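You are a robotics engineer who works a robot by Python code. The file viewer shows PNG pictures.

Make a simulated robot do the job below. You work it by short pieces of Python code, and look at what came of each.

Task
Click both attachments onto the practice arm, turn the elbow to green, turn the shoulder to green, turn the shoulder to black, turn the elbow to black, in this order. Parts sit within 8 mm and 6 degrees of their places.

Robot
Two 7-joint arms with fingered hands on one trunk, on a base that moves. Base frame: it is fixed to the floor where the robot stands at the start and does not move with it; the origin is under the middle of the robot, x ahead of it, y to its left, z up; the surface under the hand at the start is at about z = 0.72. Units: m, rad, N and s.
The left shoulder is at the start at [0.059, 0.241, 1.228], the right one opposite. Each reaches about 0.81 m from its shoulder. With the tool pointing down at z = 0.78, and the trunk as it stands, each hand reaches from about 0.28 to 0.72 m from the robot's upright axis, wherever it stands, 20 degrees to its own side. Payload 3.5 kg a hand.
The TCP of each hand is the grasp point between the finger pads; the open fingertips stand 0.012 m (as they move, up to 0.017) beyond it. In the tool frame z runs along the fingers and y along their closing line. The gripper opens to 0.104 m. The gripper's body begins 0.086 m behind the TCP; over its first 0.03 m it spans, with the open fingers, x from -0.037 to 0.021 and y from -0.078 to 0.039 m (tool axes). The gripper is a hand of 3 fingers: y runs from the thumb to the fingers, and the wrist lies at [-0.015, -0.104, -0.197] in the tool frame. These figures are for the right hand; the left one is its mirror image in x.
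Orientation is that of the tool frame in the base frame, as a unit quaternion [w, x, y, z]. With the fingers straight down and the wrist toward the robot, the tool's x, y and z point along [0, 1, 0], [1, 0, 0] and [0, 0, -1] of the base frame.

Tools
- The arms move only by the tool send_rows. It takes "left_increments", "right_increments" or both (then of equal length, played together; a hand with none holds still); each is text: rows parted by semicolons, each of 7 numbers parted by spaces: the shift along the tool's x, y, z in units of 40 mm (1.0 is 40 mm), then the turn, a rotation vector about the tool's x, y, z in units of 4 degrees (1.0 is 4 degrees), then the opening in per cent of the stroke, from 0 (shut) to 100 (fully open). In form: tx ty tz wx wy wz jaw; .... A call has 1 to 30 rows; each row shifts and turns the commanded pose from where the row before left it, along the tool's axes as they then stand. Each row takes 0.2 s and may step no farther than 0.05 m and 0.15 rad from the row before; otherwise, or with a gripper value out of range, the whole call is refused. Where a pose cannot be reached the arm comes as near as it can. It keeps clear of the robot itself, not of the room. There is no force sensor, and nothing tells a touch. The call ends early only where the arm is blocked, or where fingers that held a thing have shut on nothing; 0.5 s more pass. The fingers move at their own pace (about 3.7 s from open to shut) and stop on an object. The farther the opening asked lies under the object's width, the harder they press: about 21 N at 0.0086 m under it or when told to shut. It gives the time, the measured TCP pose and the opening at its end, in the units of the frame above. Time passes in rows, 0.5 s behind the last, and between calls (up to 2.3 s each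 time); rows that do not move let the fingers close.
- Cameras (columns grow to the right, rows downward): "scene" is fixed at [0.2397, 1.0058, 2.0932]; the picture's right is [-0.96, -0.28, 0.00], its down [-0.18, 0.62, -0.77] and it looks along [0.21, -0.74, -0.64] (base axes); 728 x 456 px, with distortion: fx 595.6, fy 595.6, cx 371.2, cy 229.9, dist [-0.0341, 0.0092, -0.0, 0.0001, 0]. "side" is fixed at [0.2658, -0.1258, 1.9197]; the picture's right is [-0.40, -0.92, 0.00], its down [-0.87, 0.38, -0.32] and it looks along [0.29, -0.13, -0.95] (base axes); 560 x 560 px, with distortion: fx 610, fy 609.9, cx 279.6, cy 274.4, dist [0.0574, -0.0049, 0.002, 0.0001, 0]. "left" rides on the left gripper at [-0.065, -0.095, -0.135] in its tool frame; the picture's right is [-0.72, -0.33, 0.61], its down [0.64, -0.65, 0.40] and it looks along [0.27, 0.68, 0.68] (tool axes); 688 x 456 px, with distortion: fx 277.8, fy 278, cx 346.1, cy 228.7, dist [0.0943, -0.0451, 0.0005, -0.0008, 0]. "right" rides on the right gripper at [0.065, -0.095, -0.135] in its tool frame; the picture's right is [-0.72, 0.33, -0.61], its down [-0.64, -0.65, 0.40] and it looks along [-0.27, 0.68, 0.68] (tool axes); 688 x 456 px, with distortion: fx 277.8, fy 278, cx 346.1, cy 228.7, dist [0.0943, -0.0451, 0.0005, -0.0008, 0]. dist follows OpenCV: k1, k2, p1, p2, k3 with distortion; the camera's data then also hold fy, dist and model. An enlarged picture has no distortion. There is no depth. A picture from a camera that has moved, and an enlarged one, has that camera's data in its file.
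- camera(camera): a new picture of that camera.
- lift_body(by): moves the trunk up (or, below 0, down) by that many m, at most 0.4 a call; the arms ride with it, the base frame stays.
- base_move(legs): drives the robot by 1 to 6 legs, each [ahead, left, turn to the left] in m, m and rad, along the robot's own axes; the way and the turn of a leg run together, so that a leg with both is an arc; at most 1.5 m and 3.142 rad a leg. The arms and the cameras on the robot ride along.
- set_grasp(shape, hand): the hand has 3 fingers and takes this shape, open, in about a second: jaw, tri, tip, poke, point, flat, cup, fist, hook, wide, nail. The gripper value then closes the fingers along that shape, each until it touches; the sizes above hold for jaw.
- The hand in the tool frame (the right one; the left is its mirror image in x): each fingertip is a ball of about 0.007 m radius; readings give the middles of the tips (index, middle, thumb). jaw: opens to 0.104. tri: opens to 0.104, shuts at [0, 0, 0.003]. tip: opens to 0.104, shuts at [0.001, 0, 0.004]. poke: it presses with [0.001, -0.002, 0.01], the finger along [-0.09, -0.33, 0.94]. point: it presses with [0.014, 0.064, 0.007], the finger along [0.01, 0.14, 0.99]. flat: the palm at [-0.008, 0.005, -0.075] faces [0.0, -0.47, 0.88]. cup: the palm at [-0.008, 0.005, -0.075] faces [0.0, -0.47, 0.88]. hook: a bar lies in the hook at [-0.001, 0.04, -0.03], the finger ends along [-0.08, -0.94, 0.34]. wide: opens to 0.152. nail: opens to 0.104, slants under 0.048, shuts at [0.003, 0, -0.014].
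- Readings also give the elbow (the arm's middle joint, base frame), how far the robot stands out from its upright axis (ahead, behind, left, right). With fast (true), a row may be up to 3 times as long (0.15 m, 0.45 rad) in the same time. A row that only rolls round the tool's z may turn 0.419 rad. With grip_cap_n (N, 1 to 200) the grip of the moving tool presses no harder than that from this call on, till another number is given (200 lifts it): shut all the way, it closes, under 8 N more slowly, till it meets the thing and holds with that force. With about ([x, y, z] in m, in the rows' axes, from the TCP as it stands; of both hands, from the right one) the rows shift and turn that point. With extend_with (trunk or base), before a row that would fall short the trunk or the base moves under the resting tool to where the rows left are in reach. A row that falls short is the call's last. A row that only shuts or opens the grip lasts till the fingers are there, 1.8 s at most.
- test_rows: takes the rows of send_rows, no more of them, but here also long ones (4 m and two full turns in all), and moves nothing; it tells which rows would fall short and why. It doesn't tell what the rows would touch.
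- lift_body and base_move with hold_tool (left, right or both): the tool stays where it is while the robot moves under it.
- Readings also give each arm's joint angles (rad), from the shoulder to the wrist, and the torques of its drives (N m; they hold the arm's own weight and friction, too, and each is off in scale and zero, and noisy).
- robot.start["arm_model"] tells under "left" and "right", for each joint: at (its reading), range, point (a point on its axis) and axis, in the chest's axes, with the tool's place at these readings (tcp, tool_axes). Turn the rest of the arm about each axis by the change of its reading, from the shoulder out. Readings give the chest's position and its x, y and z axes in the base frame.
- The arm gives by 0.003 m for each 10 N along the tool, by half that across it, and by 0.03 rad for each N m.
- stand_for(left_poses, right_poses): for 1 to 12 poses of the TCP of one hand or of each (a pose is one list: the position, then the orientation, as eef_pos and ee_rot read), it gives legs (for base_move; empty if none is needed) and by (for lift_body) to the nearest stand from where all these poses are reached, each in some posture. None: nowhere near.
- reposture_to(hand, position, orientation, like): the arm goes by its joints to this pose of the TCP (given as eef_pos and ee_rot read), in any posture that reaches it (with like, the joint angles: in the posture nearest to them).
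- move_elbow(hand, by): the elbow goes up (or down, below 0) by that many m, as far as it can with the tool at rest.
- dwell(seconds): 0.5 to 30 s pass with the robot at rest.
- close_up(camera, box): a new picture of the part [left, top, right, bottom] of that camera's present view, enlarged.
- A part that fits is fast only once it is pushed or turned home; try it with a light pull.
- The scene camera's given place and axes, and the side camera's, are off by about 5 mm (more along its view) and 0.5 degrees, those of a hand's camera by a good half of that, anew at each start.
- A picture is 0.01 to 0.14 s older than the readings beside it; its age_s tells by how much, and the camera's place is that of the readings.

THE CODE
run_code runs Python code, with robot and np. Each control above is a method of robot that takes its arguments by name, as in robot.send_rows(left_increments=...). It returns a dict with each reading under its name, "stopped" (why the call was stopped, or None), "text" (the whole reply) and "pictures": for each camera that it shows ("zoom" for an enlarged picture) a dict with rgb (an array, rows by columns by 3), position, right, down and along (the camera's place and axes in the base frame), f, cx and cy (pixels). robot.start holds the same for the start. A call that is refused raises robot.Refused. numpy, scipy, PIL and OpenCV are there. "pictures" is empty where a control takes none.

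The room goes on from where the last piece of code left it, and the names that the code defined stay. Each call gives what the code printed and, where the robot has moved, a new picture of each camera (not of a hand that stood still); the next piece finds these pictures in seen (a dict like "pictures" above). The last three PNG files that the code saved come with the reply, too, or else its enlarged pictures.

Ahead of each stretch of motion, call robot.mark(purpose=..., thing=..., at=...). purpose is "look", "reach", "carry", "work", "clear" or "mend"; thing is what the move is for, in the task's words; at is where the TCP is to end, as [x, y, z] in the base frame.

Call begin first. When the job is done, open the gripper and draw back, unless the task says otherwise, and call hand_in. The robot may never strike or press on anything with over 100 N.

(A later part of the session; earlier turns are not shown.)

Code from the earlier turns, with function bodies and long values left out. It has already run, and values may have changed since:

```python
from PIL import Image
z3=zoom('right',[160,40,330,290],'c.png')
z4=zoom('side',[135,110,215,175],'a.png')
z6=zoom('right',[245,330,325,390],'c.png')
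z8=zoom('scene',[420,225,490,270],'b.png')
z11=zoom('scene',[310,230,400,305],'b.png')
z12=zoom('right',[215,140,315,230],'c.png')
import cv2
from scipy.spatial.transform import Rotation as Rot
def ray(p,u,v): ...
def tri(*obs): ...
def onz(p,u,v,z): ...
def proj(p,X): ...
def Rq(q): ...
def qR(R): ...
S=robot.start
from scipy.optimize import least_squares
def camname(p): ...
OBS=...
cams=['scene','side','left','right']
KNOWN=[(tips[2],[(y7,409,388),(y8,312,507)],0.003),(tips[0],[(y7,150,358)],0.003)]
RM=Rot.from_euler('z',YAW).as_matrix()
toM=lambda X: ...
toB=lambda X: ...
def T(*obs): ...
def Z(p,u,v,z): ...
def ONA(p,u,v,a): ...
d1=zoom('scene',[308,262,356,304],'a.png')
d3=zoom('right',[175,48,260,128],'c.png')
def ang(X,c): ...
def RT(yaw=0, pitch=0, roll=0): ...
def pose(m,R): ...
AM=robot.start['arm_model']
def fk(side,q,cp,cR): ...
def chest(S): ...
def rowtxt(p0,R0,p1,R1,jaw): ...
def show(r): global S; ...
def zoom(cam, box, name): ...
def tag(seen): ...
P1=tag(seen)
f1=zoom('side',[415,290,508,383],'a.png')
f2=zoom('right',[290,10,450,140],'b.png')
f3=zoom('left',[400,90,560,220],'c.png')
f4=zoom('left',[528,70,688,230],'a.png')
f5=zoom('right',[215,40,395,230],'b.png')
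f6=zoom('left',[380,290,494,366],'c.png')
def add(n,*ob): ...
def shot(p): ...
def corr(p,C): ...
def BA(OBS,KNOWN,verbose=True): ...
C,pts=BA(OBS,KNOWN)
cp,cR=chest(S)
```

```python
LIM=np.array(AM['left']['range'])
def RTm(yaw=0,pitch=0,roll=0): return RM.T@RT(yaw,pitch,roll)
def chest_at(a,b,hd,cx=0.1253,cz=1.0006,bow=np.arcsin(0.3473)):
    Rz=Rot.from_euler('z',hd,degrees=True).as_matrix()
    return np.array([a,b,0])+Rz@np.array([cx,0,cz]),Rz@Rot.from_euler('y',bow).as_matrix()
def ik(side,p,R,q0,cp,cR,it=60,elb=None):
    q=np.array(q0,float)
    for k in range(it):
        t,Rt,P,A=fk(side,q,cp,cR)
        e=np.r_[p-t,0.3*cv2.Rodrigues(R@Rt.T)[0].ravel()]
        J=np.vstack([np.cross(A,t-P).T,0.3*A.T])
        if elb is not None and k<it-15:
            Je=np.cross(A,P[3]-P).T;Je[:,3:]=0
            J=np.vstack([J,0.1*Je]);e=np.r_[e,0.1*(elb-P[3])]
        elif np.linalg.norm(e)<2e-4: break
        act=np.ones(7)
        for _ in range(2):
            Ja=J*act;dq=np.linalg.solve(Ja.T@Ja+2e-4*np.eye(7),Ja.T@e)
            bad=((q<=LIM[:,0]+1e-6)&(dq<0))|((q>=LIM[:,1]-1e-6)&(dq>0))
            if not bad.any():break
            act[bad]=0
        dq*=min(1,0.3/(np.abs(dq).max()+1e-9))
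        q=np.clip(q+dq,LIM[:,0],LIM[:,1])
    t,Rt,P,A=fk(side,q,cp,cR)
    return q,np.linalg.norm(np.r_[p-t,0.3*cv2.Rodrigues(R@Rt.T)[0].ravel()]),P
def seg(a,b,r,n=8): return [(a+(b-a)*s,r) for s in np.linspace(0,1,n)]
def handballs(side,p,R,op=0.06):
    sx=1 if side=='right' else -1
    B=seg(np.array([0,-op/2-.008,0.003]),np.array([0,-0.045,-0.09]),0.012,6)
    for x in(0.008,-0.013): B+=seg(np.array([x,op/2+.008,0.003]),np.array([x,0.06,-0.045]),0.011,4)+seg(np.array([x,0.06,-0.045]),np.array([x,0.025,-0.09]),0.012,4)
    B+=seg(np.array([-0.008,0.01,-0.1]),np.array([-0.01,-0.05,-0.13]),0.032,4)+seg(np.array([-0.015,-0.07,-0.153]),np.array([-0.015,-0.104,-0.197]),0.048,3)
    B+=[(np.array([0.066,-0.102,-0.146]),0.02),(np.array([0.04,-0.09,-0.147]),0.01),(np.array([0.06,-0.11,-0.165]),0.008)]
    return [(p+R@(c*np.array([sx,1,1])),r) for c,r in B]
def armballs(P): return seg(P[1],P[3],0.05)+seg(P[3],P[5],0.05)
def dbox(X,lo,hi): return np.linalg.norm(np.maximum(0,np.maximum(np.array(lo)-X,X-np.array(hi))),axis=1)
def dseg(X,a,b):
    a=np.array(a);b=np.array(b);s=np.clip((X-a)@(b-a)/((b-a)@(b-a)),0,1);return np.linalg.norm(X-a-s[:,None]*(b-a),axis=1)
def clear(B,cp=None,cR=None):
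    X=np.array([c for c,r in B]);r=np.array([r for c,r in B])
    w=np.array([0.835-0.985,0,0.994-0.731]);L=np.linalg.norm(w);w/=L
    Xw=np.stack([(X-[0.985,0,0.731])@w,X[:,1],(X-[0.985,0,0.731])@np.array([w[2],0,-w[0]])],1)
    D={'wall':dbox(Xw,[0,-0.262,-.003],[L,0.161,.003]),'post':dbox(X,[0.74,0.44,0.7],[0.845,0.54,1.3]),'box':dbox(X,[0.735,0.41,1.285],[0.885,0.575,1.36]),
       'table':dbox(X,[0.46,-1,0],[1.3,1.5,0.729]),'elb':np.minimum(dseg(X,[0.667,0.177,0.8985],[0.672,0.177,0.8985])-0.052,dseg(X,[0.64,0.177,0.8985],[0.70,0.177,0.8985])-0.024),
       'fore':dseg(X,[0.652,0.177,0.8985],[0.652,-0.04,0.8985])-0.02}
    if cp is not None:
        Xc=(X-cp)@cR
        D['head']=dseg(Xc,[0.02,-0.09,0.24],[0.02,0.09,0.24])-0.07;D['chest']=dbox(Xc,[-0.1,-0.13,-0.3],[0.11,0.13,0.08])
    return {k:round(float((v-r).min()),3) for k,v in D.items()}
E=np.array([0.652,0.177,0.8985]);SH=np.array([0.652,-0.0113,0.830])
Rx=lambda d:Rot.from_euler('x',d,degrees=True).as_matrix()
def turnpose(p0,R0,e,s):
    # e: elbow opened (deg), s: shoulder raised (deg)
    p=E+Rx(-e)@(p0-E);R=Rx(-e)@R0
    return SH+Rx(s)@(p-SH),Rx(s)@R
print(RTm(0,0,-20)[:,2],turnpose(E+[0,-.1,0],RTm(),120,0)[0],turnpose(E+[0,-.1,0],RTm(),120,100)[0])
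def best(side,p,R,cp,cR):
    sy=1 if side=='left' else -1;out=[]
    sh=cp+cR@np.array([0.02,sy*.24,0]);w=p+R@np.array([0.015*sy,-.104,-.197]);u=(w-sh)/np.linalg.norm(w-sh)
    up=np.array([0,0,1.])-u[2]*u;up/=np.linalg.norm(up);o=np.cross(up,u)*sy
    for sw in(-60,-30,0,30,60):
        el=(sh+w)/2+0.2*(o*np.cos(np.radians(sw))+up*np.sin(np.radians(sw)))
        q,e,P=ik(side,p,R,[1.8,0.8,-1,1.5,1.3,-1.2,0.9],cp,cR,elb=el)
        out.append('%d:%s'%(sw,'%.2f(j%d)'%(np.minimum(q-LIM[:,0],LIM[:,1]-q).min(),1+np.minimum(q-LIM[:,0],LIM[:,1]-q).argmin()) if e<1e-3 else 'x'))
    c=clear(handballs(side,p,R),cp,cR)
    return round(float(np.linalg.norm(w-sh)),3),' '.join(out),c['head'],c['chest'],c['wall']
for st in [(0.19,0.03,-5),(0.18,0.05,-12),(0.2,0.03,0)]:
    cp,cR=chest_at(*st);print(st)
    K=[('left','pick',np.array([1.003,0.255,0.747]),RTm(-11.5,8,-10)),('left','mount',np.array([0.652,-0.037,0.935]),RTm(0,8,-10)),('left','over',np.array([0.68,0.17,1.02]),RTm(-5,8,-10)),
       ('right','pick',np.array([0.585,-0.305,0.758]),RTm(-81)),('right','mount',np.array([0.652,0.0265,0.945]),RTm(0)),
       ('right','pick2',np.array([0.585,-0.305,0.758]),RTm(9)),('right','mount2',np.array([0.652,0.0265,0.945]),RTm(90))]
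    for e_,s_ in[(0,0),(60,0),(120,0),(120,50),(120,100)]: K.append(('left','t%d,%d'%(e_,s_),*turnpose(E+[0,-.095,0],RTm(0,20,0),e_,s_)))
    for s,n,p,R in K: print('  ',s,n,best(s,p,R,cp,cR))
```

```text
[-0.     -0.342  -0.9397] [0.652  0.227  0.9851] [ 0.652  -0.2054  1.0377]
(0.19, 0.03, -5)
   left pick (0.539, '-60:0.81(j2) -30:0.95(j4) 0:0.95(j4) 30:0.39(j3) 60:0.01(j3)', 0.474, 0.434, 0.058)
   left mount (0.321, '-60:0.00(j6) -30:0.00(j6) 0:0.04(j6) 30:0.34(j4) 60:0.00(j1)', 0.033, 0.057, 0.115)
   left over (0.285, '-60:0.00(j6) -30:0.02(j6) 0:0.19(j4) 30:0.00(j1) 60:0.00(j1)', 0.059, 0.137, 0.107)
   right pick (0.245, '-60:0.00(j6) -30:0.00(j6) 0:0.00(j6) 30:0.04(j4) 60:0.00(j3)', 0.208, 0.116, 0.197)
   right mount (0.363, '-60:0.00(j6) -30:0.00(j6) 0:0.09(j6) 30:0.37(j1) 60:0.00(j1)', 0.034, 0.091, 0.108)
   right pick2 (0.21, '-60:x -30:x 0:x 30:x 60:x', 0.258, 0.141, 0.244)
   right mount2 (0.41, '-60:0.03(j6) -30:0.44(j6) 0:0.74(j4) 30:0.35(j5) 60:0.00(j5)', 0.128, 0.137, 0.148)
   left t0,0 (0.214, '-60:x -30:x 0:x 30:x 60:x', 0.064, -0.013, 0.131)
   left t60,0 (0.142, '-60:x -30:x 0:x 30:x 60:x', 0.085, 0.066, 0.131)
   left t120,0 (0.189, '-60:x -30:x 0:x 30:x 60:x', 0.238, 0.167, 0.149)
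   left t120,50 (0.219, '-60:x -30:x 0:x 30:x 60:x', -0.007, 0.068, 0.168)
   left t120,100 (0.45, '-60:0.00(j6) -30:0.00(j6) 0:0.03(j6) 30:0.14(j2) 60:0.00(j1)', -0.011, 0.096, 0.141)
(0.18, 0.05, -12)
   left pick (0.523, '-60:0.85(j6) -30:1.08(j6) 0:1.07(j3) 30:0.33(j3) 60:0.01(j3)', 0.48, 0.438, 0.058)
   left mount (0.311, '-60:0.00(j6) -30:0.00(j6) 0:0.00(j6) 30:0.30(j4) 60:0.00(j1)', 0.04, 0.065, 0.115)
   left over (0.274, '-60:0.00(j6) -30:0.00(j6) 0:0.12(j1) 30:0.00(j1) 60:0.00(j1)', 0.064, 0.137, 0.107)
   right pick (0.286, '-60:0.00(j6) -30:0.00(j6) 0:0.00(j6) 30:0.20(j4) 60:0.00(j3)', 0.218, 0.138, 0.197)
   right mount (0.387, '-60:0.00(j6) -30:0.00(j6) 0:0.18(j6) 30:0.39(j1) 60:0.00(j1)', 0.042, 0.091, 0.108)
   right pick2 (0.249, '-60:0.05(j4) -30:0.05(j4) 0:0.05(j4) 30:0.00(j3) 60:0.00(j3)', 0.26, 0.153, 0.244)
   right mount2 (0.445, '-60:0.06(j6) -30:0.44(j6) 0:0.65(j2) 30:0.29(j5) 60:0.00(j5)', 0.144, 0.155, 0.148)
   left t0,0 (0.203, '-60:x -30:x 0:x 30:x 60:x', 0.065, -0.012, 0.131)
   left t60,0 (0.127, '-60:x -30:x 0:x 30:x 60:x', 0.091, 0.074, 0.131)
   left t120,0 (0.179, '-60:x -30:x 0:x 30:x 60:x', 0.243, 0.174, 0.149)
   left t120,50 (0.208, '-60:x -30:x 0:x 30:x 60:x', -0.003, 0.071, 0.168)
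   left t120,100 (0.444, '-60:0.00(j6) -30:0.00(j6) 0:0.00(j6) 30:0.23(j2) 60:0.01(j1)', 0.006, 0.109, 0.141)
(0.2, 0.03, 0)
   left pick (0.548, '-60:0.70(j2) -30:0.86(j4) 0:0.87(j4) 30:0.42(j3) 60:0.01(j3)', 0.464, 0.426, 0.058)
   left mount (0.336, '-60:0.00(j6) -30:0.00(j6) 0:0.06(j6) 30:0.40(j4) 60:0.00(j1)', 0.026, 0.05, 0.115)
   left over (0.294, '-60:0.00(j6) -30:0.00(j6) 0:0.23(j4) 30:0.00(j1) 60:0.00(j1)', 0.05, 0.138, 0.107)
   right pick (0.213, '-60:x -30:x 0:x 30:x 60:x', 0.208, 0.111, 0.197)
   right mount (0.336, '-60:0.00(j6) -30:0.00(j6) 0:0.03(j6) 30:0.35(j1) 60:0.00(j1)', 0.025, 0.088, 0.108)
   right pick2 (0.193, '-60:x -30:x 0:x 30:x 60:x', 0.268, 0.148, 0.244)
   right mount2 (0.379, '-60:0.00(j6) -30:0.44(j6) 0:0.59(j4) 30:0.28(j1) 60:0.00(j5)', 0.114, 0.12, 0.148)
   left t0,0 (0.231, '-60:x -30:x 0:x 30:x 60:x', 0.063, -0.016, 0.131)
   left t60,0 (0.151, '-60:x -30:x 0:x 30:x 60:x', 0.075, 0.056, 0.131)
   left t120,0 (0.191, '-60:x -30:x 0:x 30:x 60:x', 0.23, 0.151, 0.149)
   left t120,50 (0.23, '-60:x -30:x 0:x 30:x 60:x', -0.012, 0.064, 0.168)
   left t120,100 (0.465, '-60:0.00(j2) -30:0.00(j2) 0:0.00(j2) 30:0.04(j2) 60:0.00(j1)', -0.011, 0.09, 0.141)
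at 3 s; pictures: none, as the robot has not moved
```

```python
from scipy.interpolate import CubicSpline, PchipInterpolator
from scipy.spatial.transform import Slerp
def cur(side): return toM(S[side+'_eef_pos']),RM.T@Rq(S[side+'_ee_rot'])
CMD={s:cur(s) for s in('left','right')};JAW={'left':100.,'right':100.}
def path(side,wps,v=0.03,w=7.0,ease=True,start=None):
    W=[start or CMD[side]]+[(np.array(p,float),R) for p,R in wps]
    d=[max(np.linalg.norm(b[0]-a[0])/v,np.degrees(Rot.from_matrix(a[1].T@b[1]).magnitude())/w,1e-3) for a,b in zip(W,W[1:])]
    t=np.r_[0,np.cumsum(d)];ps=PchipInterpolator(t,np.array([k[0] for k in W]));rs=Slerp(t,Rot.from_matrix([k[1] for k in W]))
    n=int(np.ceil(t[-1]-1e-6))
    sp=np.ones(max(n,1))
    if ease and n>=3: sp=np.r_[0.4,0.75,np.ones(n-2),0.7,0.3]
    s=np.minimum(np.cumsum(sp)/sp.sum()*t[-1],t[-1])
    return [(ps(k),rs(k).as_matrix()) for k in s]
def rows(side,poses,jaw=None):
    j1=JAW[side] if jaw is None else jaw
    js=j1 if np.ndim(j1) else [j1]*len(poses)
    W=[CMD[side]]+list(poses)
    return '; '.join(rowtxt(*a,*b,j) for a,b,j in zip(W,W[1:],js)),js[-1]
def sim(side,poses,q=None,ch=None,op=0.06,every=3):
    cp,cR=ch or (toM(chest(S)[0]),RM.T@chest(S)[1]);q=np.array(S[side+'_joint angles'] if q is None else q);mn={}
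    for i,(p,R) in enumerate(poses):
        q,e,P=ik(side,p,R,q,cp,cR)
        c=clear(handballs(side,p,R,op),cp,cR);c2=clear(armballs(P))
        for k in c: mn[k]=min(mn.get(k,(9,0)),(c[k],i))
        for k in c2: mn['arm_'+k]=min(mn.get('arm_'+k,(9,0)),(c2[k],i))
        if every and (i%every==0 or i==len(poses)-1): print(i,p.round(3),'err %.3f'%e,q.round(2),'elb',P[3].round(3))
    print({k:v for k,v in mn.items() if v[0]<0.09});return q
def test(side,poses,jaw=None):
    print(robot.test_rows(**{side+'_increments':rows(side,poses,jaw)[0]})['text'].split('\n')[0])
def go(side,poses,jaw=None,**kw):
    txt,j=rows(side,poses,jaw)
    r=robot.send_rows(**{side+'_increments':txt},**kw)
    global S;S={**S,**r}
    CMD[side]=poses[-1];JAW[side]=j
    p,R=cur(side)
    print('stopped:',r['stopped'],'t',r['time_s'],side,'M',p,'err mm',(p-CMD[side][0])*1000,'deg',np.degrees(Rot.from_matrix(R@CMD[side][1].T).as_rotvec()).round(2),'grip',S[side+'_grip_width'])
    print('  q',S[side+'_joint angles'],'tau',S[side+'_joint torques'],'elb',toM(S[side+'_elbow']),'chest',toM(S['chest position']))
    ex=[l for l in r['text'].split('\n') if ':' not in l or 'short' in l]
    if ex: print('  !!',ex)
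    return r
def mark(purpose,thing,m): robot.mark(purpose=purpose,thing=thing,at=[float(k) for k in toB(m)])
Rg=RTm(-81);gc=np.array([0.5848,-0.3048,0.755])+0.002*Rg[:,0]
pp=path('right',[(gc+[0,0,0.055],Rg)])
print(len(pp));sim('right',pp);test('right',pp,55)
pp2=path('right',[(gc,Rg),(gc+[0,0,0.08],Rg),([0.61,-0.17,0.97],RTm(-40)),([0.652,0.028,0.98],RTm(0))],start=pp[-1])
sim('right',pp+pp2,every=4)
```

```text
18
0 [ 0.494 -0.186  0.894] err 0.000 [ 1.08  2.27 -0.51  2.51  1.82 -0.91  0.64] elb [ 0.23  -0.425  1.146]
3 [ 0.51  -0.207  0.88 ] err 0.006 [ 0.96  2.3  -0.51  2.51  1.62 -0.92  1.03] elb [ 0.24  -0.413  1.165]
6 [ 0.528 -0.229  0.863] err 0.003 [ 0.81  2.3  -0.46  2.51  1.44 -1.02  1.49] elb [ 0.265 -0.401  1.178]
9 [ 0.546 -0.252  0.847] err 0.000 [ 0.63  2.27 -0.39  2.47  1.35 -1.17  1.87] elb [ 0.3   -0.391  1.18 ]
12 [ 0.563 -0.274  0.831] err 0.000 [ 0.43  2.23 -0.29  2.36  1.37 -1.31  2.16] elb [ 0.339 -0.38   1.173]
15 [ 0.581 -0.297  0.815] err 0.000 [ 0.23  2.2  -0.19  2.2   1.45 -1.41  2.4 ] elb [ 0.373 -0.369  1.162]
17 [ 0.587 -0.304  0.81 ] err 0.000 [ 0.16  2.19 -0.16  2.14  1.49 -1.44  2.46] elb [ 0.383 -0.365  1.157]
{'table': (0.066, 17)}
right hand would fall short: row 2, 4 (row 2: joint 4 at its end (1 is at the shoulder); short by 0.004 m and 0.052 rad; another posture of the arm reaches the last pose; with extend_with the robot looks for a place from which the rows are in reach)
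0 [ 0.494 -0.186  0.894] err 0.000 [ 1.08  2.27 -0.51  2.51  1.82 -0.91  0.64] elb [ 0.23  -0.425  1.146]
4 [ 0.516 -0.214  0.874] err 0.006 [ 0.92  2.31 -0.49  2.51  1.56 -0.95  1.18] elb [ 0.247 -0.409  1.17 ]
8 [ 0.54  -0.244  0.853] err 0.000 [ 0.7   2.29 -0.42  2.5   1.36 -1.11  1.76] elb [ 0.287 -0.394  1.18 ]
12 [ 0.563 -0.274  0.831] err 0.000 [ 0.43  2.23 -0.29  2.36  1.37 -1.31  2.16] elb [ 0.339 -0.38   1.173]
16 [ 0.585 -0.302  0.812] err 0.000 [ 0.18  2.2  -0.16  2.16  1.47 -1.43  2.44] elb [ 0.38  -0.367  1.159]
20 [ 0.587 -0.304  0.757] err 0.000 [-0.02  2.14 -0.12  2.13  1.37 -1.37  2.57] elb [ 0.409 -0.364  1.131]
24 [ 0.589 -0.293  0.875] err 0.000 [ 0.36  2.26 -0.15  2.16  1.56 -1.47  2.22] elb [ 0.348 -0.367  1.183]
28 [ 0.605 -0.197  0.962] err 0.000 [ 0.33  2.38  0.2   2.1   1.71 -1.45  1.86] elb [ 0.341 -0.337  1.214]
32 [ 0.625 -0.094  0.977] err 0.000 [ 0.14  2.47  0.45  2.01  1.74 -1.29  1.64] elb [ 0.371 -0.295  1.226]
36 [0.65  0.018 0.98 ] err 0.000 [-0.14  2.57  0.73  1.81  1.73 -1.18  1.4 ] elb [ 0.42  -0.241  1.215]
37 [0.652 0.028 0.98 ] err 0.000 [-0.18  2.57  0.77  1.79  1.71 -1.19  1.38] elb [ 0.426 -0.237  1.21 ]
{'table': (0.013, 20), 'fore': (0.05, 34)}
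at 3 s; pictures: scene, side
```

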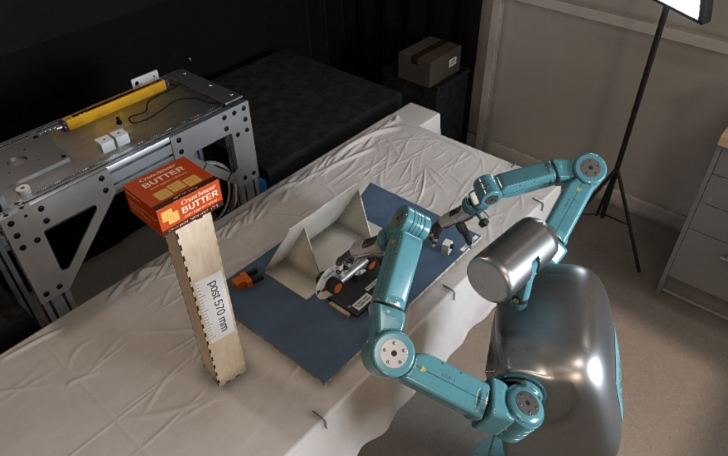

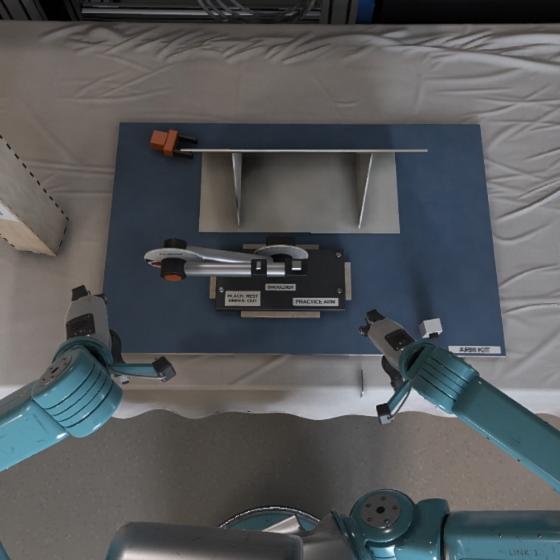

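```python
pp=path('right',[([0.55,-0.225,0.872],RTm(0)),(gc+[0,0,0.055],Rg)],w=7.5)
def ok(side,poses,jaw=None):
    t=robot.test_rows(**{side+'_increments':rows(side,poses,jaw)[0]})['text'].split('\n')[0];print(t);return t.startswith('every')
ok('right',pp+[(gc,Rg),(gc+[0,0,0.08],Rg),(np.array([0.61,-0.17,0.97]),RTm(-40)),(np.array([0.652,0.028,0.98]),RTm(0)),(np.array([0.652,0.028,0.93]),RTm(0))])
if ok('right',pp,55):
    mark('reach','camera attachment',gc)
    go('right',pp,55)
    u,v=proj(dict(robot.camera(camera='right')['pictures']['right']),toB(gc))[0]
    g1=zoom('right',[u-90,v-70,u+90,v+50],'a.png')
    g2=zoom('scene',[410,205,490,265],'b.png')
```

```text
every row is in reach
every row is in reach
stopped: None t 7.2 right M [ 0.5866 -0.3043  0.8097] err mm [-0.1382  0.2071 -0.3   ] deg [ 0.11  0.03 -0.38] grip 0.0564
  q [0.202, 2.025, -0.086, 2.138, 1.405, -1.614, 2.443] tau [7.14, 12.09, 6.67, -1.77, -0.49, -0.3, -0.02] elb [ 0.3815 -0.3936  1.1195] chest [0.1141 0.0495 1.001 ]
at 7 s; pictures: scene, right, side, a.png, b.png
```

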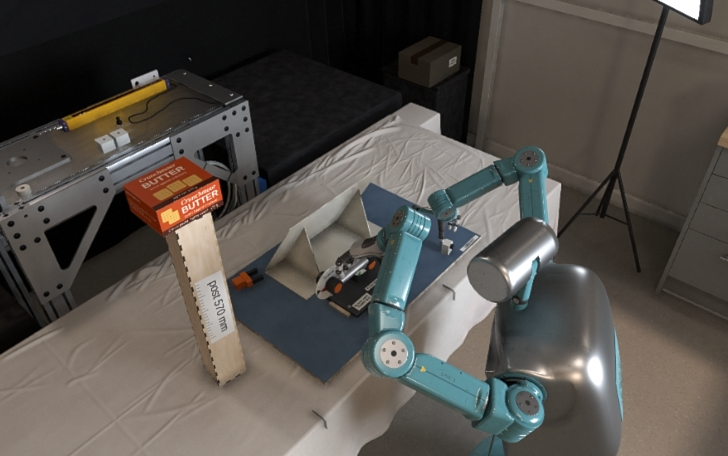

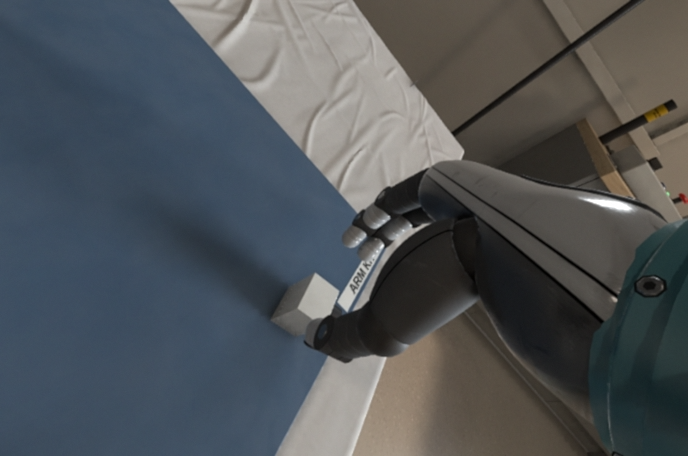

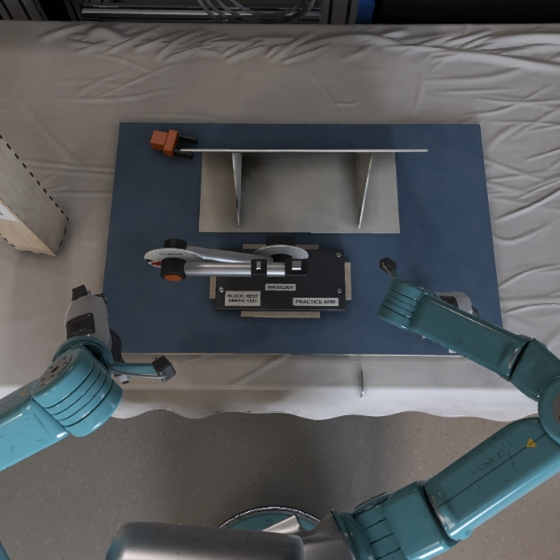

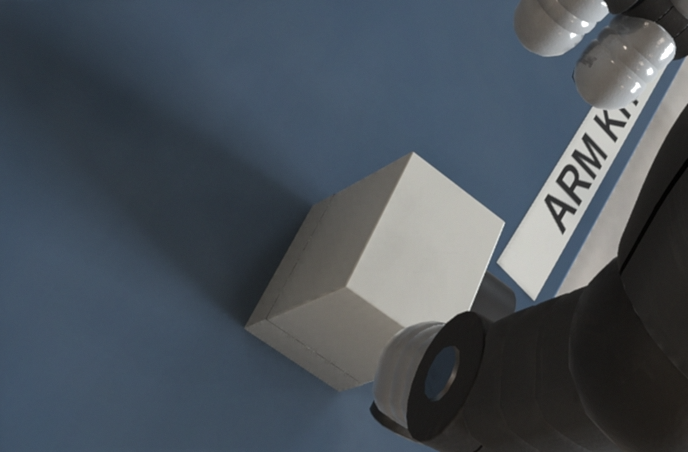

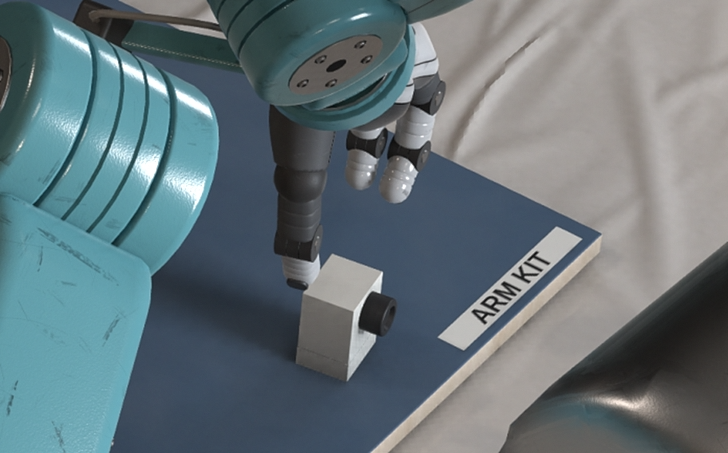

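```python
for n,uv in {'c1':(346,287),'c4':(413,152),'c3':(505,222),'c2b':(338,391),'lab1':(497,263)}.items():
    print(n,proj(corr(g1,C),pts[n][0]),uv);add(n,(g1,*uv))
add('c1b',(g1,246,327),(z6,275,156),(f1,26,215))
tp=np.array(S['right_eef_pos'])+np.array(S['right_fingertips'])@Rq(S['right_ee_rot']).T
print(S['right_fingertips'],proj(corr(g1,C),tp),proj(corr(g2,C),tp))
C,pts=BA(OBS,KNOWN,False)
for c in C: print(c,np.degrees(C[c][:3]),C[c][3:]*1000)
for n in ['c1','c2','c3','c4','c1b','c2b','small','big','mNL','mNR']: print(n,toM(pts[n][0]),pts[n][1])
print(toM(np.mean([pts[n][0] for n in ['c1','c2','c3','c4']],0)))
print(proj(corr(g1,C),tp),proj(corr(g2,C),tp))
```

```text
c1 [[310.9522 278.9683]] (346, 287)
c4 [[384.7443 145.7353]] (413, 152)
c3 [[476.2544 217.3846]] (505, 222)
c2b [[312.3862 388.0114]] (338, 391)
lab1 [[473.9082 257.8027]] (497, 263)
[[0.0058, 0.0363, 0.0046], [-0.0112, 0.0356, 0.0036], [0.0002, -0.0367, 0.0032]] [[541.8699  23.8225]
 [607.4544  79.7661]
 [413.6887 391.9271]] [[368.4524 173.588 ]
 [402.7225 185.2781]
 [308.1752 267.3095]]
scene [ 0.0139 -0.08    0.2101] [5.6001 0.737  5.982 ]
side [ 0.0892  0.0927 -0.071 ] [ 1.5511 -1.8624  4.5776]
left [0.07  0.133 0.166] [-1.1976  0.6013 -4.0147]
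right [-0.2174 -0.082   0.2693] [-2.1762  0.2568 -4.0073]
('left', np.float64(0.4394), np.float64(-0.0534), np.float64(1.4396)) [ 0.0368 -0.0186  0.0324] [ 0.1223 -0.1656  0.1512]
('left', np.float64(0.4395), np.float64(-0.0543), np.float64(1.2102)) [-0.0179  0.0545  0.0124] [-0.2806  0.2451 -0.3319]
('right', np.float64(0.2515), np.float64(-0.2993), np.float64(1.2915)) [-0.0265 -0.0184  0.0123] [ 0.1368 -0.3486 -0.2973]
('right', np.float64(0.2994), np.float64(-0.3001), np.float64(1.0421)) [-0.0298  0.0412  0.0553] [0.1055 0.3163 0.1694]
('right', np.float64(0.5028), np.float64(-0.4391), np.float64(0.9443)) [-0.0024 -0.0449  0.0051] [-0.5301  0.0663 -0.0525]
c1 [ 0.5908 -0.2871  0.7737] [0.1, 0.1, 0.3, 0.2]
c2 [ 0.5667 -0.2909  0.7743] [0.3, 0.2, 0.3]
c3 [ 0.5716 -0.3216  0.7735] [0.2, 0.2, 0.2]
c4 [ 0.5958 -0.3177  0.7736] [0.1, 0.1, 0.1]
c1b [ 0.5912 -0.287   0.7325] [0.2, 0.2, 0.3]
c2b [ 0.5665 -0.2913  0.7318] [0.1, 0.3, 0.5, 0.4, 0.3]
small [0.6492 0.026  0.9245] [0.3, 0.3, 0.2, 0.8, 0.5]
big [ 0.6487 -0.0388  0.9284] [0.5, 0.2, 0.3, 0.4, 0.1]
mNL [0.5339 0.3479 0.7314] [0.3, 0.1, 0.3, 0.1, 0.3]
mNR [ 0.5328 -0.4518  0.7313] [0.2, 0.2, 0.1]
[ 0.5812 -0.3043  0.7738]
[[551.3629  21.1822]
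 [616.0229  76.3791]
 [428.3417 382.2939]] [[361.9128 173.902 ]
 [396.2171 185.5935]
 [301.639  267.7692]]
at 7 s; pictures: none, as the robot has not moved
```

```python
gc=np.array([0.5812,-0.3043,0.7575])+0.002*Rg[:,0]
mark('reach','camera attachment',gc)
pp=path('right',[(gc+[0,0,0.03],Rg),(gc,Rg)],v=0.014)
go('right',pp+[pp[-1]],[55,52,48,45,45,45][:len(pp)]+[45]*(len(pp)-6)+[0])
print(S['right_fingertips'])
g3=zoom('right',[250,200,420,340],'a.png')
g4=zoom('scene',[410,205,490,265],'b.png')
```

```text
stopped: None t 10.4 right M [ 0.5838 -0.3019  0.756 ] err mm [ 0.671   2.0865 -1.5   ] deg [ 0.11  0.03 -0.25] grip 0.0249
  q [0.017, 1.969, -0.047, 2.14, 1.292, -1.552, 2.541] tau [7.9, 11.1, 6.22, -1.1, -0.5, -0.37, 0.02] elb [ 0.4021 -0.3927  1.0939] chest [0.1141 0.0495 1.001 ]
[[0.0047, 0.0183, 0.0036], [-0.0105, 0.0199, 0.0049], [-0.0002, -0.0213, 0.0025]]
at 10 s; pictures: scene, right, side, a.png, b.png
```

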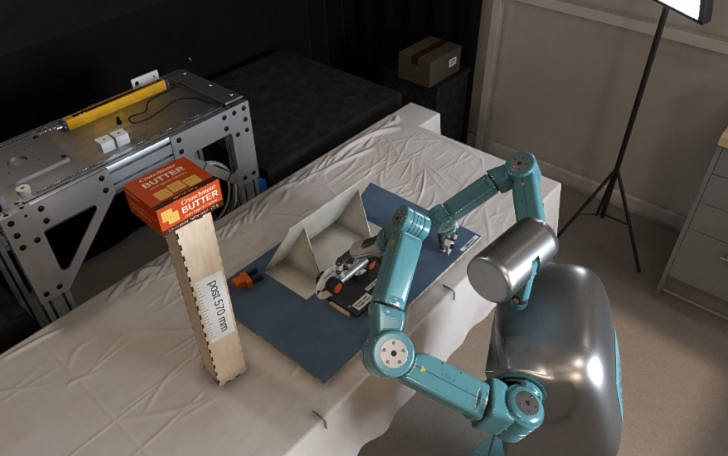

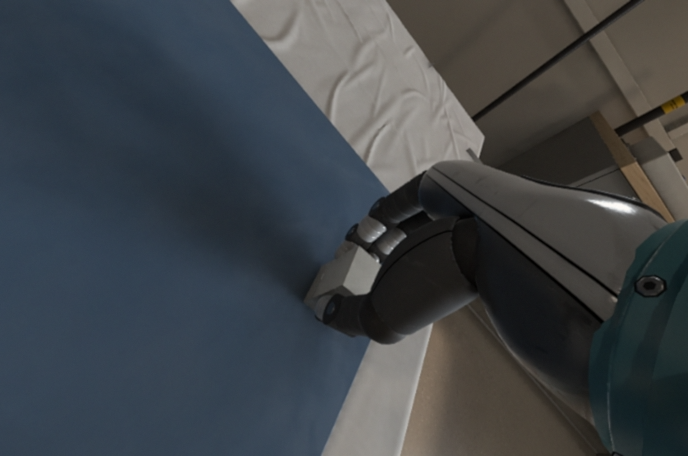

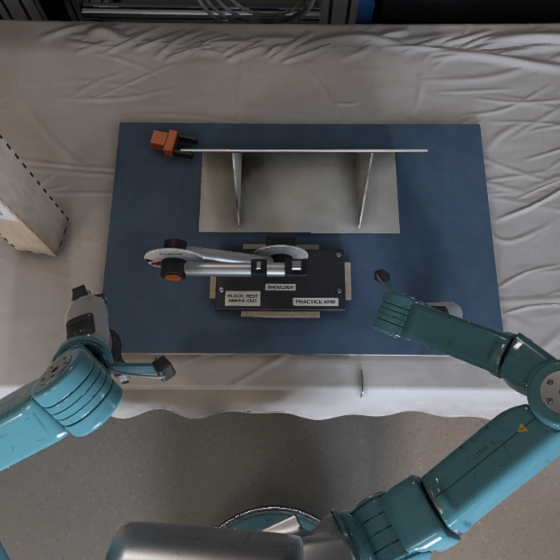

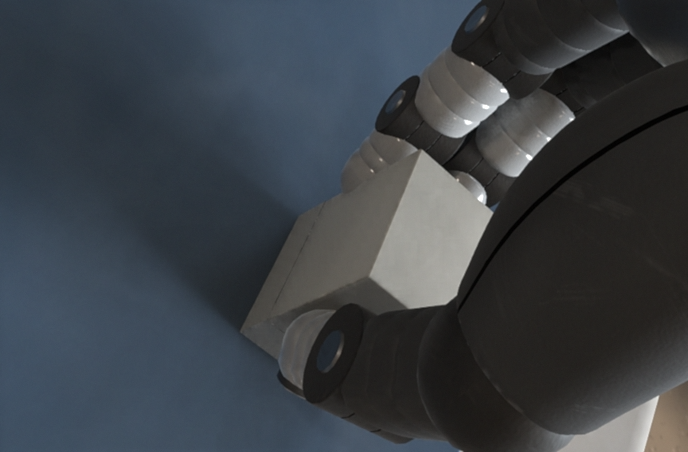

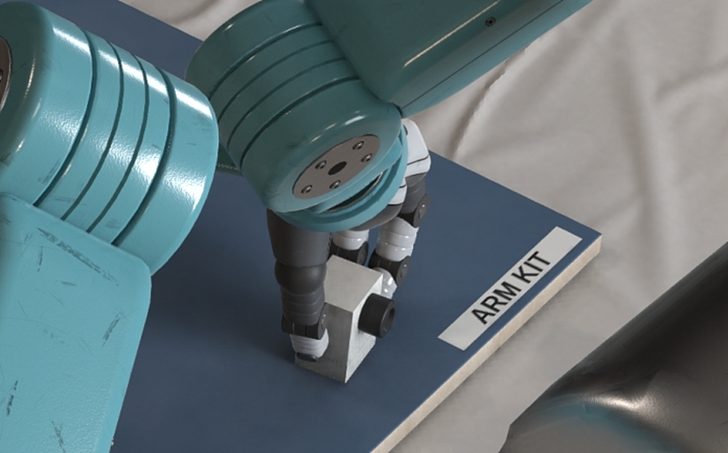

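```python
st1=toM(pts['small'][0]);tg=np.array([st1[0],st1[1]+0.002,0.985])
pp=path('right',[(gc+[0,0,0.05],Rg),([0.60,-0.22,0.94],RTm(-50)),([0.63,-0.08,0.995],RTm(-18)),(tg,RTm(0))],v=0.028)
sim('right',pp,every=0)
if ok('right',pp):
    mark('carry','camera attachment',[tg[0],tg[1],0.943])
    go('right',pp)
    print(S['right_fingertips'])
    g5=zoom('right',[240,215,400,345],'a.png')
    g6=zoom('scene',[335,205,415,275],'b.png')
    g7=zoom('left',[574,40,688,150],'c.png')
```

```text
{'table': (0.025, 0), 'fore': (0.06, 18)}
every row is in reach
stopped: None t 14.5 right M [0.6518 0.0317 0.984 ] err mm [ 2.6062  3.6761 -1.    ] deg [ 0.06  0.1  -0.24] grip 0.0251
  q [-0.335, 2.475, 1.014, 1.775, 1.59, -1.37, 1.396] tau [13.76, 2.79, 6.46, -2.74, -0.81, 0.2, 0.06] elb [ 0.4525 -0.2479  1.176 ] chest [0.114  0.0495 1.0011]
[[0.0047, 0.0183, 0.0036], [-0.0105, 0.0199, 0.0049], [-0.0009, -0.0217, 0.0023]]
at 15 s; pictures: scene, right, side, a.png, b.png, c.png
```

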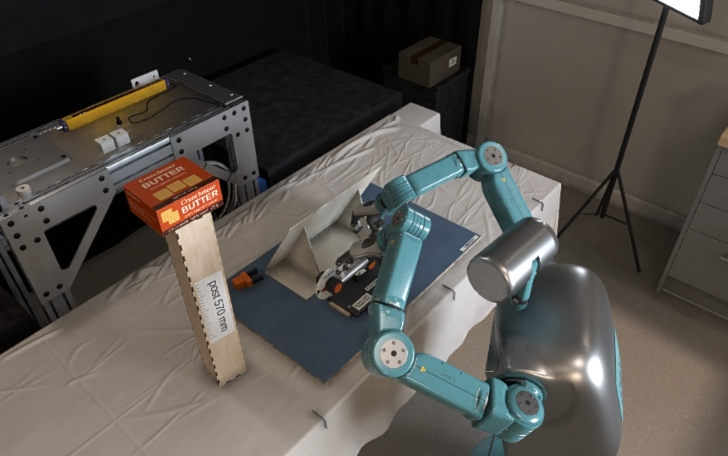

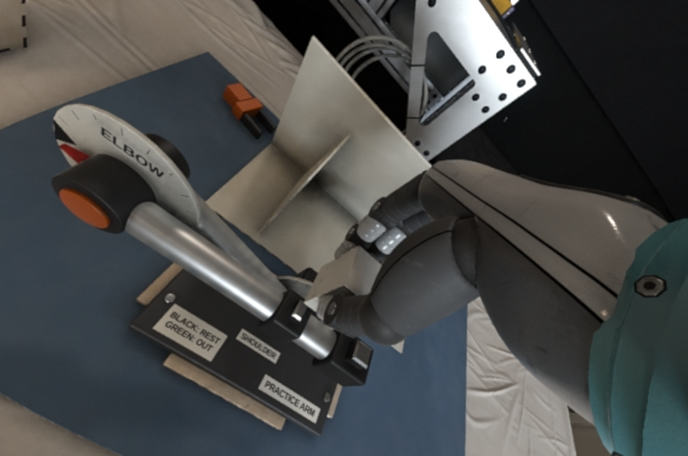

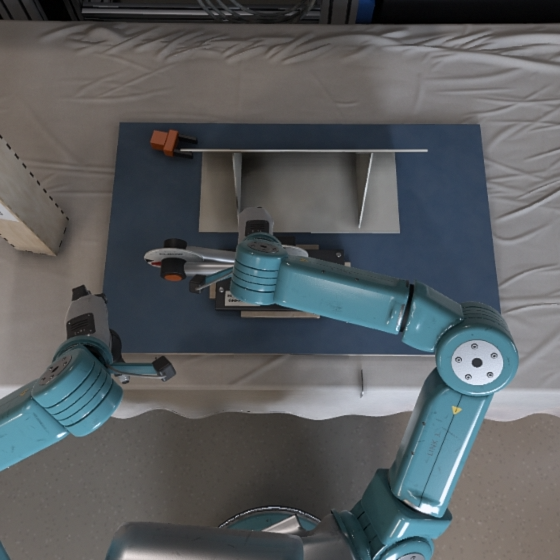

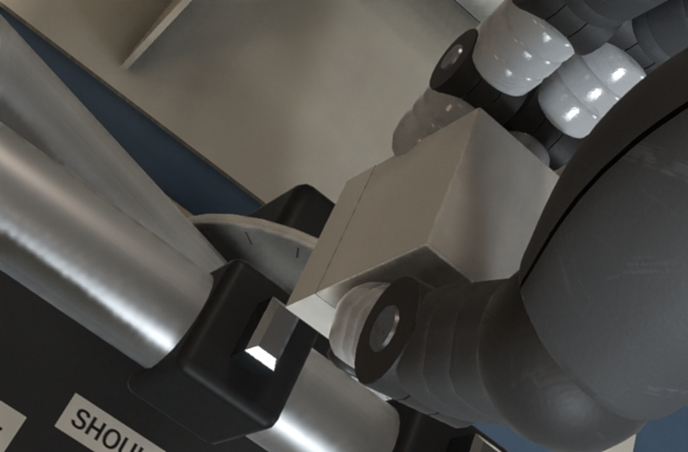

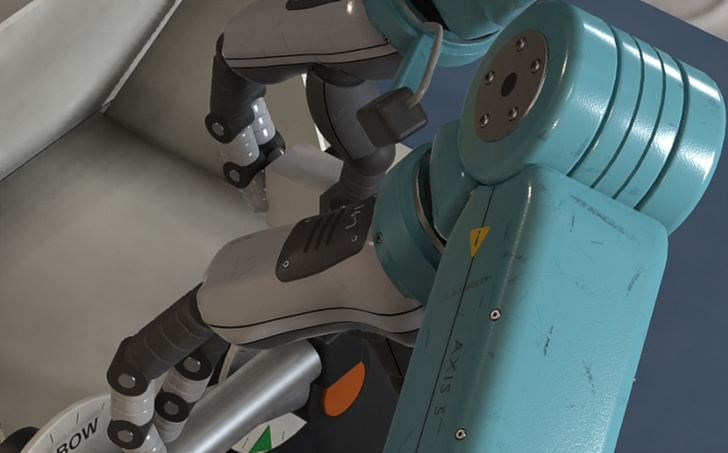

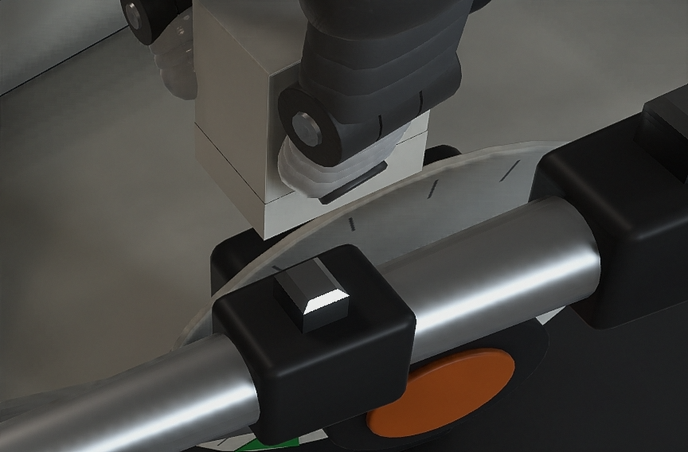

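```python
P2=tag(seen)
g8=zoom('right',[30,80,230,250],'a.png')
g9=zoom('right',[140,270,400,440],'b.png')
g10=zoom('right',[190,25,350,160],'c.png')
print(proj(corr(g5,C),pts['small'][0]),proj(corr(g7,C),pts['small'][0]),T((g5,276,331),(g7,312,278)))
print(T((g5,427,245),(g7,270,75)),T((g5,286,305),(g7,263,240)),T((g5,345,182),(g7,195,157)),T((g5,316,292),(g7,265,205)))
```

```text
[[275.8602 335.1826]] [[318.4374 274.1464]] (array([0.6512, 0.0258, 0.9218]), [0.4, 0.4])
(array([0.6391, 0.0392, 0.9995]), [0.9, 0.9]) (array([0.6404, 0.0391, 0.9545]), [0.8, 0.8]) (array([0.6701, 0.04  , 0.9559]), [0.6, 0.6]) (array([0.6409, 0.0386, 0.9641]), [0.9, 0.9])
at 15 s; pictures: a.png, b.png, c.png
```

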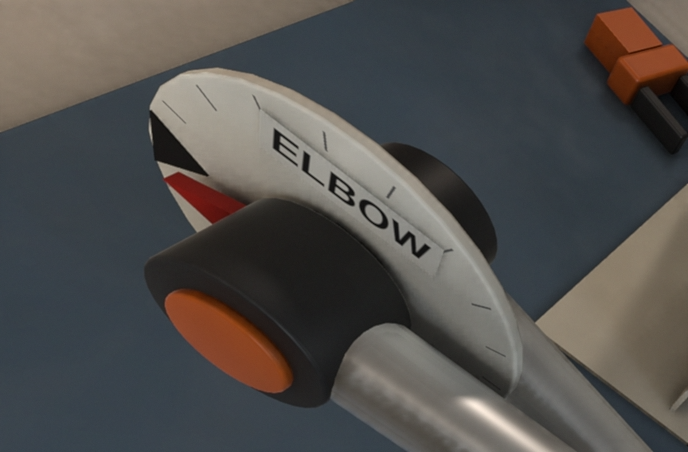

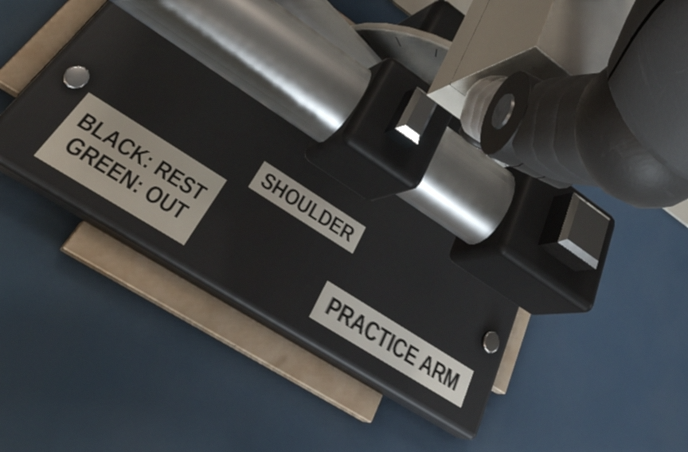

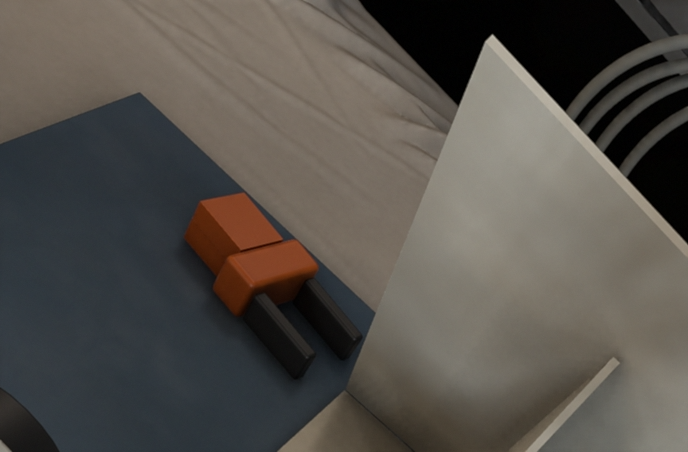

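```python
print(shot(g7),shot(f4))
g11=zoom('left',[528,70,688,230],'a.png');g12=zoom('left',[400,90,560,220],'b.png')
for a_,b_ in((g11,f4),(g12,f3)):
    print(cv2.phaseCorrelate(cv2.cvtColor(a_['rgb'],cv2.COLOR_RGB2GRAY).astype(float),cv2.cvtColor(b_['rgb'],cv2.COLOR_RGB2GRAY).astype(float)))
# the left hand has not moved: use the same reading for its pictures
for k in('position','right','down','along'): g7[k]=f4[k]
add('small',(g5,276,331),(g7,312,278));add('big',(g9,587,231))
add('ecap',(g8,228,342));add('ektip',(g8,210,177));add('ek1',(g8,151,109));add('wNL',(g8,535,323))
add('boltNL',(g9,76,76));add('boltNR',(g9,492,342));add('sh1',(g9,265,161));add('sh2',(g9,353,254))
add('mFL',(g10,140,93));add('g1',(g10,245,193));add('g2',(g10,200,201));add('g2b',(g10,184,238));add('g4',(g10,284,239));add('g3',(g10,239,250))
add('wtop',(g10,492,35),(z3,459,39),(z4,318,326))
C,pts=BA(OBS,KNOWN,False)
for c in C: print(c,np.degrees(C[c][:3]),C[c][3:]*1000)
for n in ['c1','c2','c3','c4','c1b','c2b','small','big','ecap','scap','mNL','mNR','g1','g2','g3','g4','wtop']: print(n,toM(pts[n][0]),pts[n][1])
def fitbody(obs,p0,R0):
    cs={id(p):corr(p,C) for p,_,_ in obs}
    def res(x):
        R=cv2.Rodrigues(x[3:])[0]@R0;r=[]
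        for p,X,uv in obs:
            o,d=ray(cs[id(p)],*uv);Y=toB(x[:3]+R@np.array(X))-o;r+=list(Y-d*(d@Y))
        return np.array(r)*1000
    s=least_squares(res,np.r_[p0,0,0,0],x_scale=[.001]*3+[.02]*3)
    print('fit',s.x[:3],'rot deg',np.degrees(s.x[3:]),'res',np.linalg.norm(s.fun.reshape(-1,3),axis=1).round(2))
    return s.x[:3],cv2.Rodrigues(s.x[3:])[0]@R0
ha,hb,H=0.0155,0.0123,0.0415
ob=[(g5,[-ha,hb,H],(427,245)),(g5,[ha,hb,H],(479,107)),(g5,[-ha,hb,0],(286,305)),(g5,[ha,hb,0],(345,182)),
    (g7,[-ha,hb,H],(270,75)),(g7,[-ha,hb,0],(263,240)),(g7,[ha,hb,0],(195,157)),(g7,[-ha,-hb,0],(424,165))]
pb,Rb=fitbody(ob,[0.65,0.03,0.96],np.eye(3))
print(T((g5,427,245),(g7,270,75)),T((g5,286,305),(g7,263,240)),T((g5,345,182),(g7,195,157)),T((g5,316,292),(g7,265,205)),T((g5,276,331),(g7,312,278)))
```

```text
('left', np.float64(0.4409), np.float64(-0.0531), np.float64(1.2088)) ('left', np.float64(0.4395), np.float64(-0.0543), np.float64(1.2102))
((0.10615106649072459, 1.7686550236271614), 0.9267408246221258)
((0.7868748439034903, 1.6781400207716217), 0.9308046554920894)
scene [ 0.0164 -0.0923  0.2446] [5.7747 0.55   5.5046]
side [ 0.1424  0.1015 -0.0473] [ 1.2955 -1.1291  4.4805]
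left [0.1093 0.1277 0.1607] [-1.2503  0.6374 -3.8248]
right [-0.2557 -0.0446  0.2855] [-2.3221  0.0953 -4.2032]
('left', np.float64(0.4394), np.float64(-0.0534), np.float64(1.4396)) [ 0.0388 -0.0194  0.0306] [ 0.0608 -0.1526  0.0346]
('left', np.float64(0.4395), np.float64(-0.0543), np.float64(1.2102)) [-0.0093  0.0539  0.0127] [-0.2261  0.2369 -0.2067]
('right', np.float64(0.2515), np.float64(-0.2993), np.float64(1.2915)) [ 0.01   -0.0218  0.0159] [ 0.202  -0.3774 -0.1162]
('right', np.float64(0.2994), np.float64(-0.3001), np.float64(1.0421)) [-0.006   0.0659  0.0923] [0.0256 0.2137 0.2118]
('right', np.float64(0.5028), np.float64(-0.4391), np.float64(0.9443)) [ 0.0061 -0.0532  0.0093] [-0.6147 -0.0234 -0.0272]
('right', np.float64(0.55), np.float64(-0.1356), np.float64(1.1175)) [-0.0791 -0.0029 -0.0405] [ 0.08    0.1996 -0.2575]
c1 [ 0.591  -0.287   0.7738] [0.1, 0.1, 0.3, 0.2]
c2 [ 0.5669 -0.2908  0.7744] [0.3, 0.2, 0.3]
c3 [ 0.5718 -0.3215  0.7736] [0.2, 0.2, 0.2]
c4 [ 0.5961 -0.3176  0.7737] [0.1, 0.1, 0.1]
c1b [ 0.5914 -0.2869  0.7326] [0.1, 0.2, 0.3]
c2b [ 0.5667 -0.2911  0.7319] [0.1, 0.3, 0.5, 0.3, 0.3]
small [0.6494 0.0261 0.925 ] [0.2, 0.2, 0.3, 0.9, 0.3, 0.2, 0.8]
big [ 0.6488 -0.0387  0.9285] [0.5, 0.2, 0.2, 0.3, 0.2, 0.5]
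ecap [0.6336 0.1762 0.9007] [0.4, 0.4, 0.2, 0.4, 0.6, 0.2]
scap [ 0.6668 -0.0116  0.8325] [0.4, 0.5, 0.3, 0.4]
mNL [0.5344 0.3481 0.7315] [0.3, 0.1, 0.3, 0.1, 0.2]
mNR [ 0.533  -0.4517  0.7313] [0.2, 0.2, 0.1]
g1 [1.0175 0.2633 0.7581] [0.4, 0.3, 0.1, 0.3, 0.8, 0.4]
g2 [0.9878 0.2695 0.7583] [0.3, 0.7, 0.1, 0.1, 0.9, 0.6]
g3 [0.9811 0.24   0.7576] [0.6, 0.2, 0.2, 0.1, 0.9]
g4 [1.0115 0.2335 0.7575] [0.2, 0.5, 0.1, 0.2, 0.6]
wtop [0.8319 0.1597 0.997 ] [0.3, 0.4, 0.2]
fit [0.6522 0.0278 0.9604] rot deg [0.6139 1.1226 1.038 ] res [0.03 0.44 0.59 0.56 0.13 0.39 0.23 0.77]
(array([0.6373, 0.0394, 1.0023]), [0.1, 0.1]) (array([0.6375, 0.0399, 0.9596]), [0.0, 0.0]) (array([0.665 , 0.0414, 0.9629]), [0.2, 0.2]) (array([0.6381, 0.0394, 0.9689]), [0.0, 0.0]) (array([0.6479, 0.0269, 0.9277]), [0.4, 0.4])
at 15 s; pictures: a.png, b.png
```

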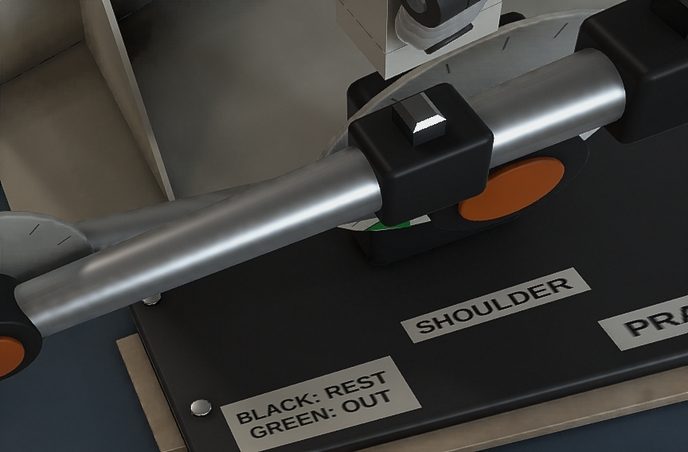

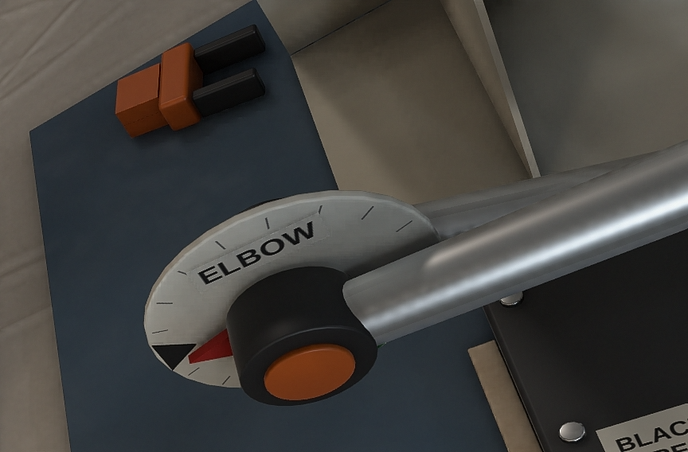

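```python
g7['cy']=g7['cy']-2.5;g7['cx']=g7['cx']-0.2
def campose(p):
    q=corr(p,C);return toM(q['position']),RM.T@np.stack([q['right'],q['down'],q['along']],1)
o3,R3=campose(g3);o5,R5=campose(g5)
for n,uv3,uv5 in [('c1',(369,278),(427,245)),('c4',(420,149),(479,107)),('c1b',(240,332),(286,305))]:
    X=toM(pts[n][0]);d3_=R3.T@toM(ray(corr(g3,C),*uv3)[1]);d5_=R5.T@toM(ray(corr(g5,C),*uv5)[1])
    Xc=R3.T@(X-o3);dep=Xc@d3_
    print(n,'depth',dep,'miss at grasp',(Xc-dep*d3_)*1000,'slip',(d5_-d3_)*dep*1000,'now',o5+R5@(d5_*dep))
print(fitbody([(g3,[-ha,hb,H],(369,278)),(g3,[ha,hb,H],(420,149)),(g3,[-ha,hb,0],(240,332)),(g3,[ha,hb,0],(298,216)),(g4,[-ha,-hb,0],(345,382)),(g4,[-ha,hb,0],(294,363)),(g4,[ha,-hb,H],(382,273)),(g4,[ha,hb,H],(332,255)),(g4,[-ha,-hb,H],(353,312))],[0.581,-0.304,0.732],Rot.from_euler('z',-81,degrees=True).as_matrix())[0])
g13=zoom('scene',[355,220,385,245],'a.png')
pb,Rb=fitbody(ob,[0.65,0.03,0.96],np.eye(3))
print(proj(corr(g13,C),toB([pb+Rb@np.array(k) for k in([ha,hb,H],[-ha,hb,H],[ha,-hb,H],[ha,hb,0])])))
print(Z(g5,276,331,0.925),Z(g7,312,278,0.925))
```

```text
c1 depth 0.15699567830387562 miss at grasp [-1.713  -0.1254  0.0064] slip [ 0.6129 -0.3694  0.0801] now [0.6382 0.0388 1.001 ]
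c4 depth 0.1753090197075749 miss at grasp [-1.5081 -0.1371  0.0763] slip [ 0.1434 -0.1892  0.0049] now [0.6687 0.0394 1.0007]
c1b depth 0.19011177600861845 miss at grasp [-0.9231 -0.2923 -0.0646] slip [ 0.4134 -0.1252  0.0956] now [0.6378 0.0397 0.9591]
fit [ 0.5813 -0.3031  0.7334] rot deg [ 0.2368 -0.7571 -0.3884] res [1.11 0.65 0.9  0.48 0.42 0.83 0.76 1.07 0.22]
[ 0.5813 -0.3031  0.7334]
fit [0.6527 0.0275 0.9592] rot deg [0.827  1.2839 0.9174] res [0.11 0.2  0.49 0.34 0.08 0.52 0.07 0.76]
[[204.5684 202.182 ]
 [334.7478 267.0743]
 [288.7411 137.2216]
 [210.0163 374.8157]]
[0.6492 0.0263 0.925 ] [0.6496 0.0258 0.925 ]
at 15 s; pictures: a.png
```

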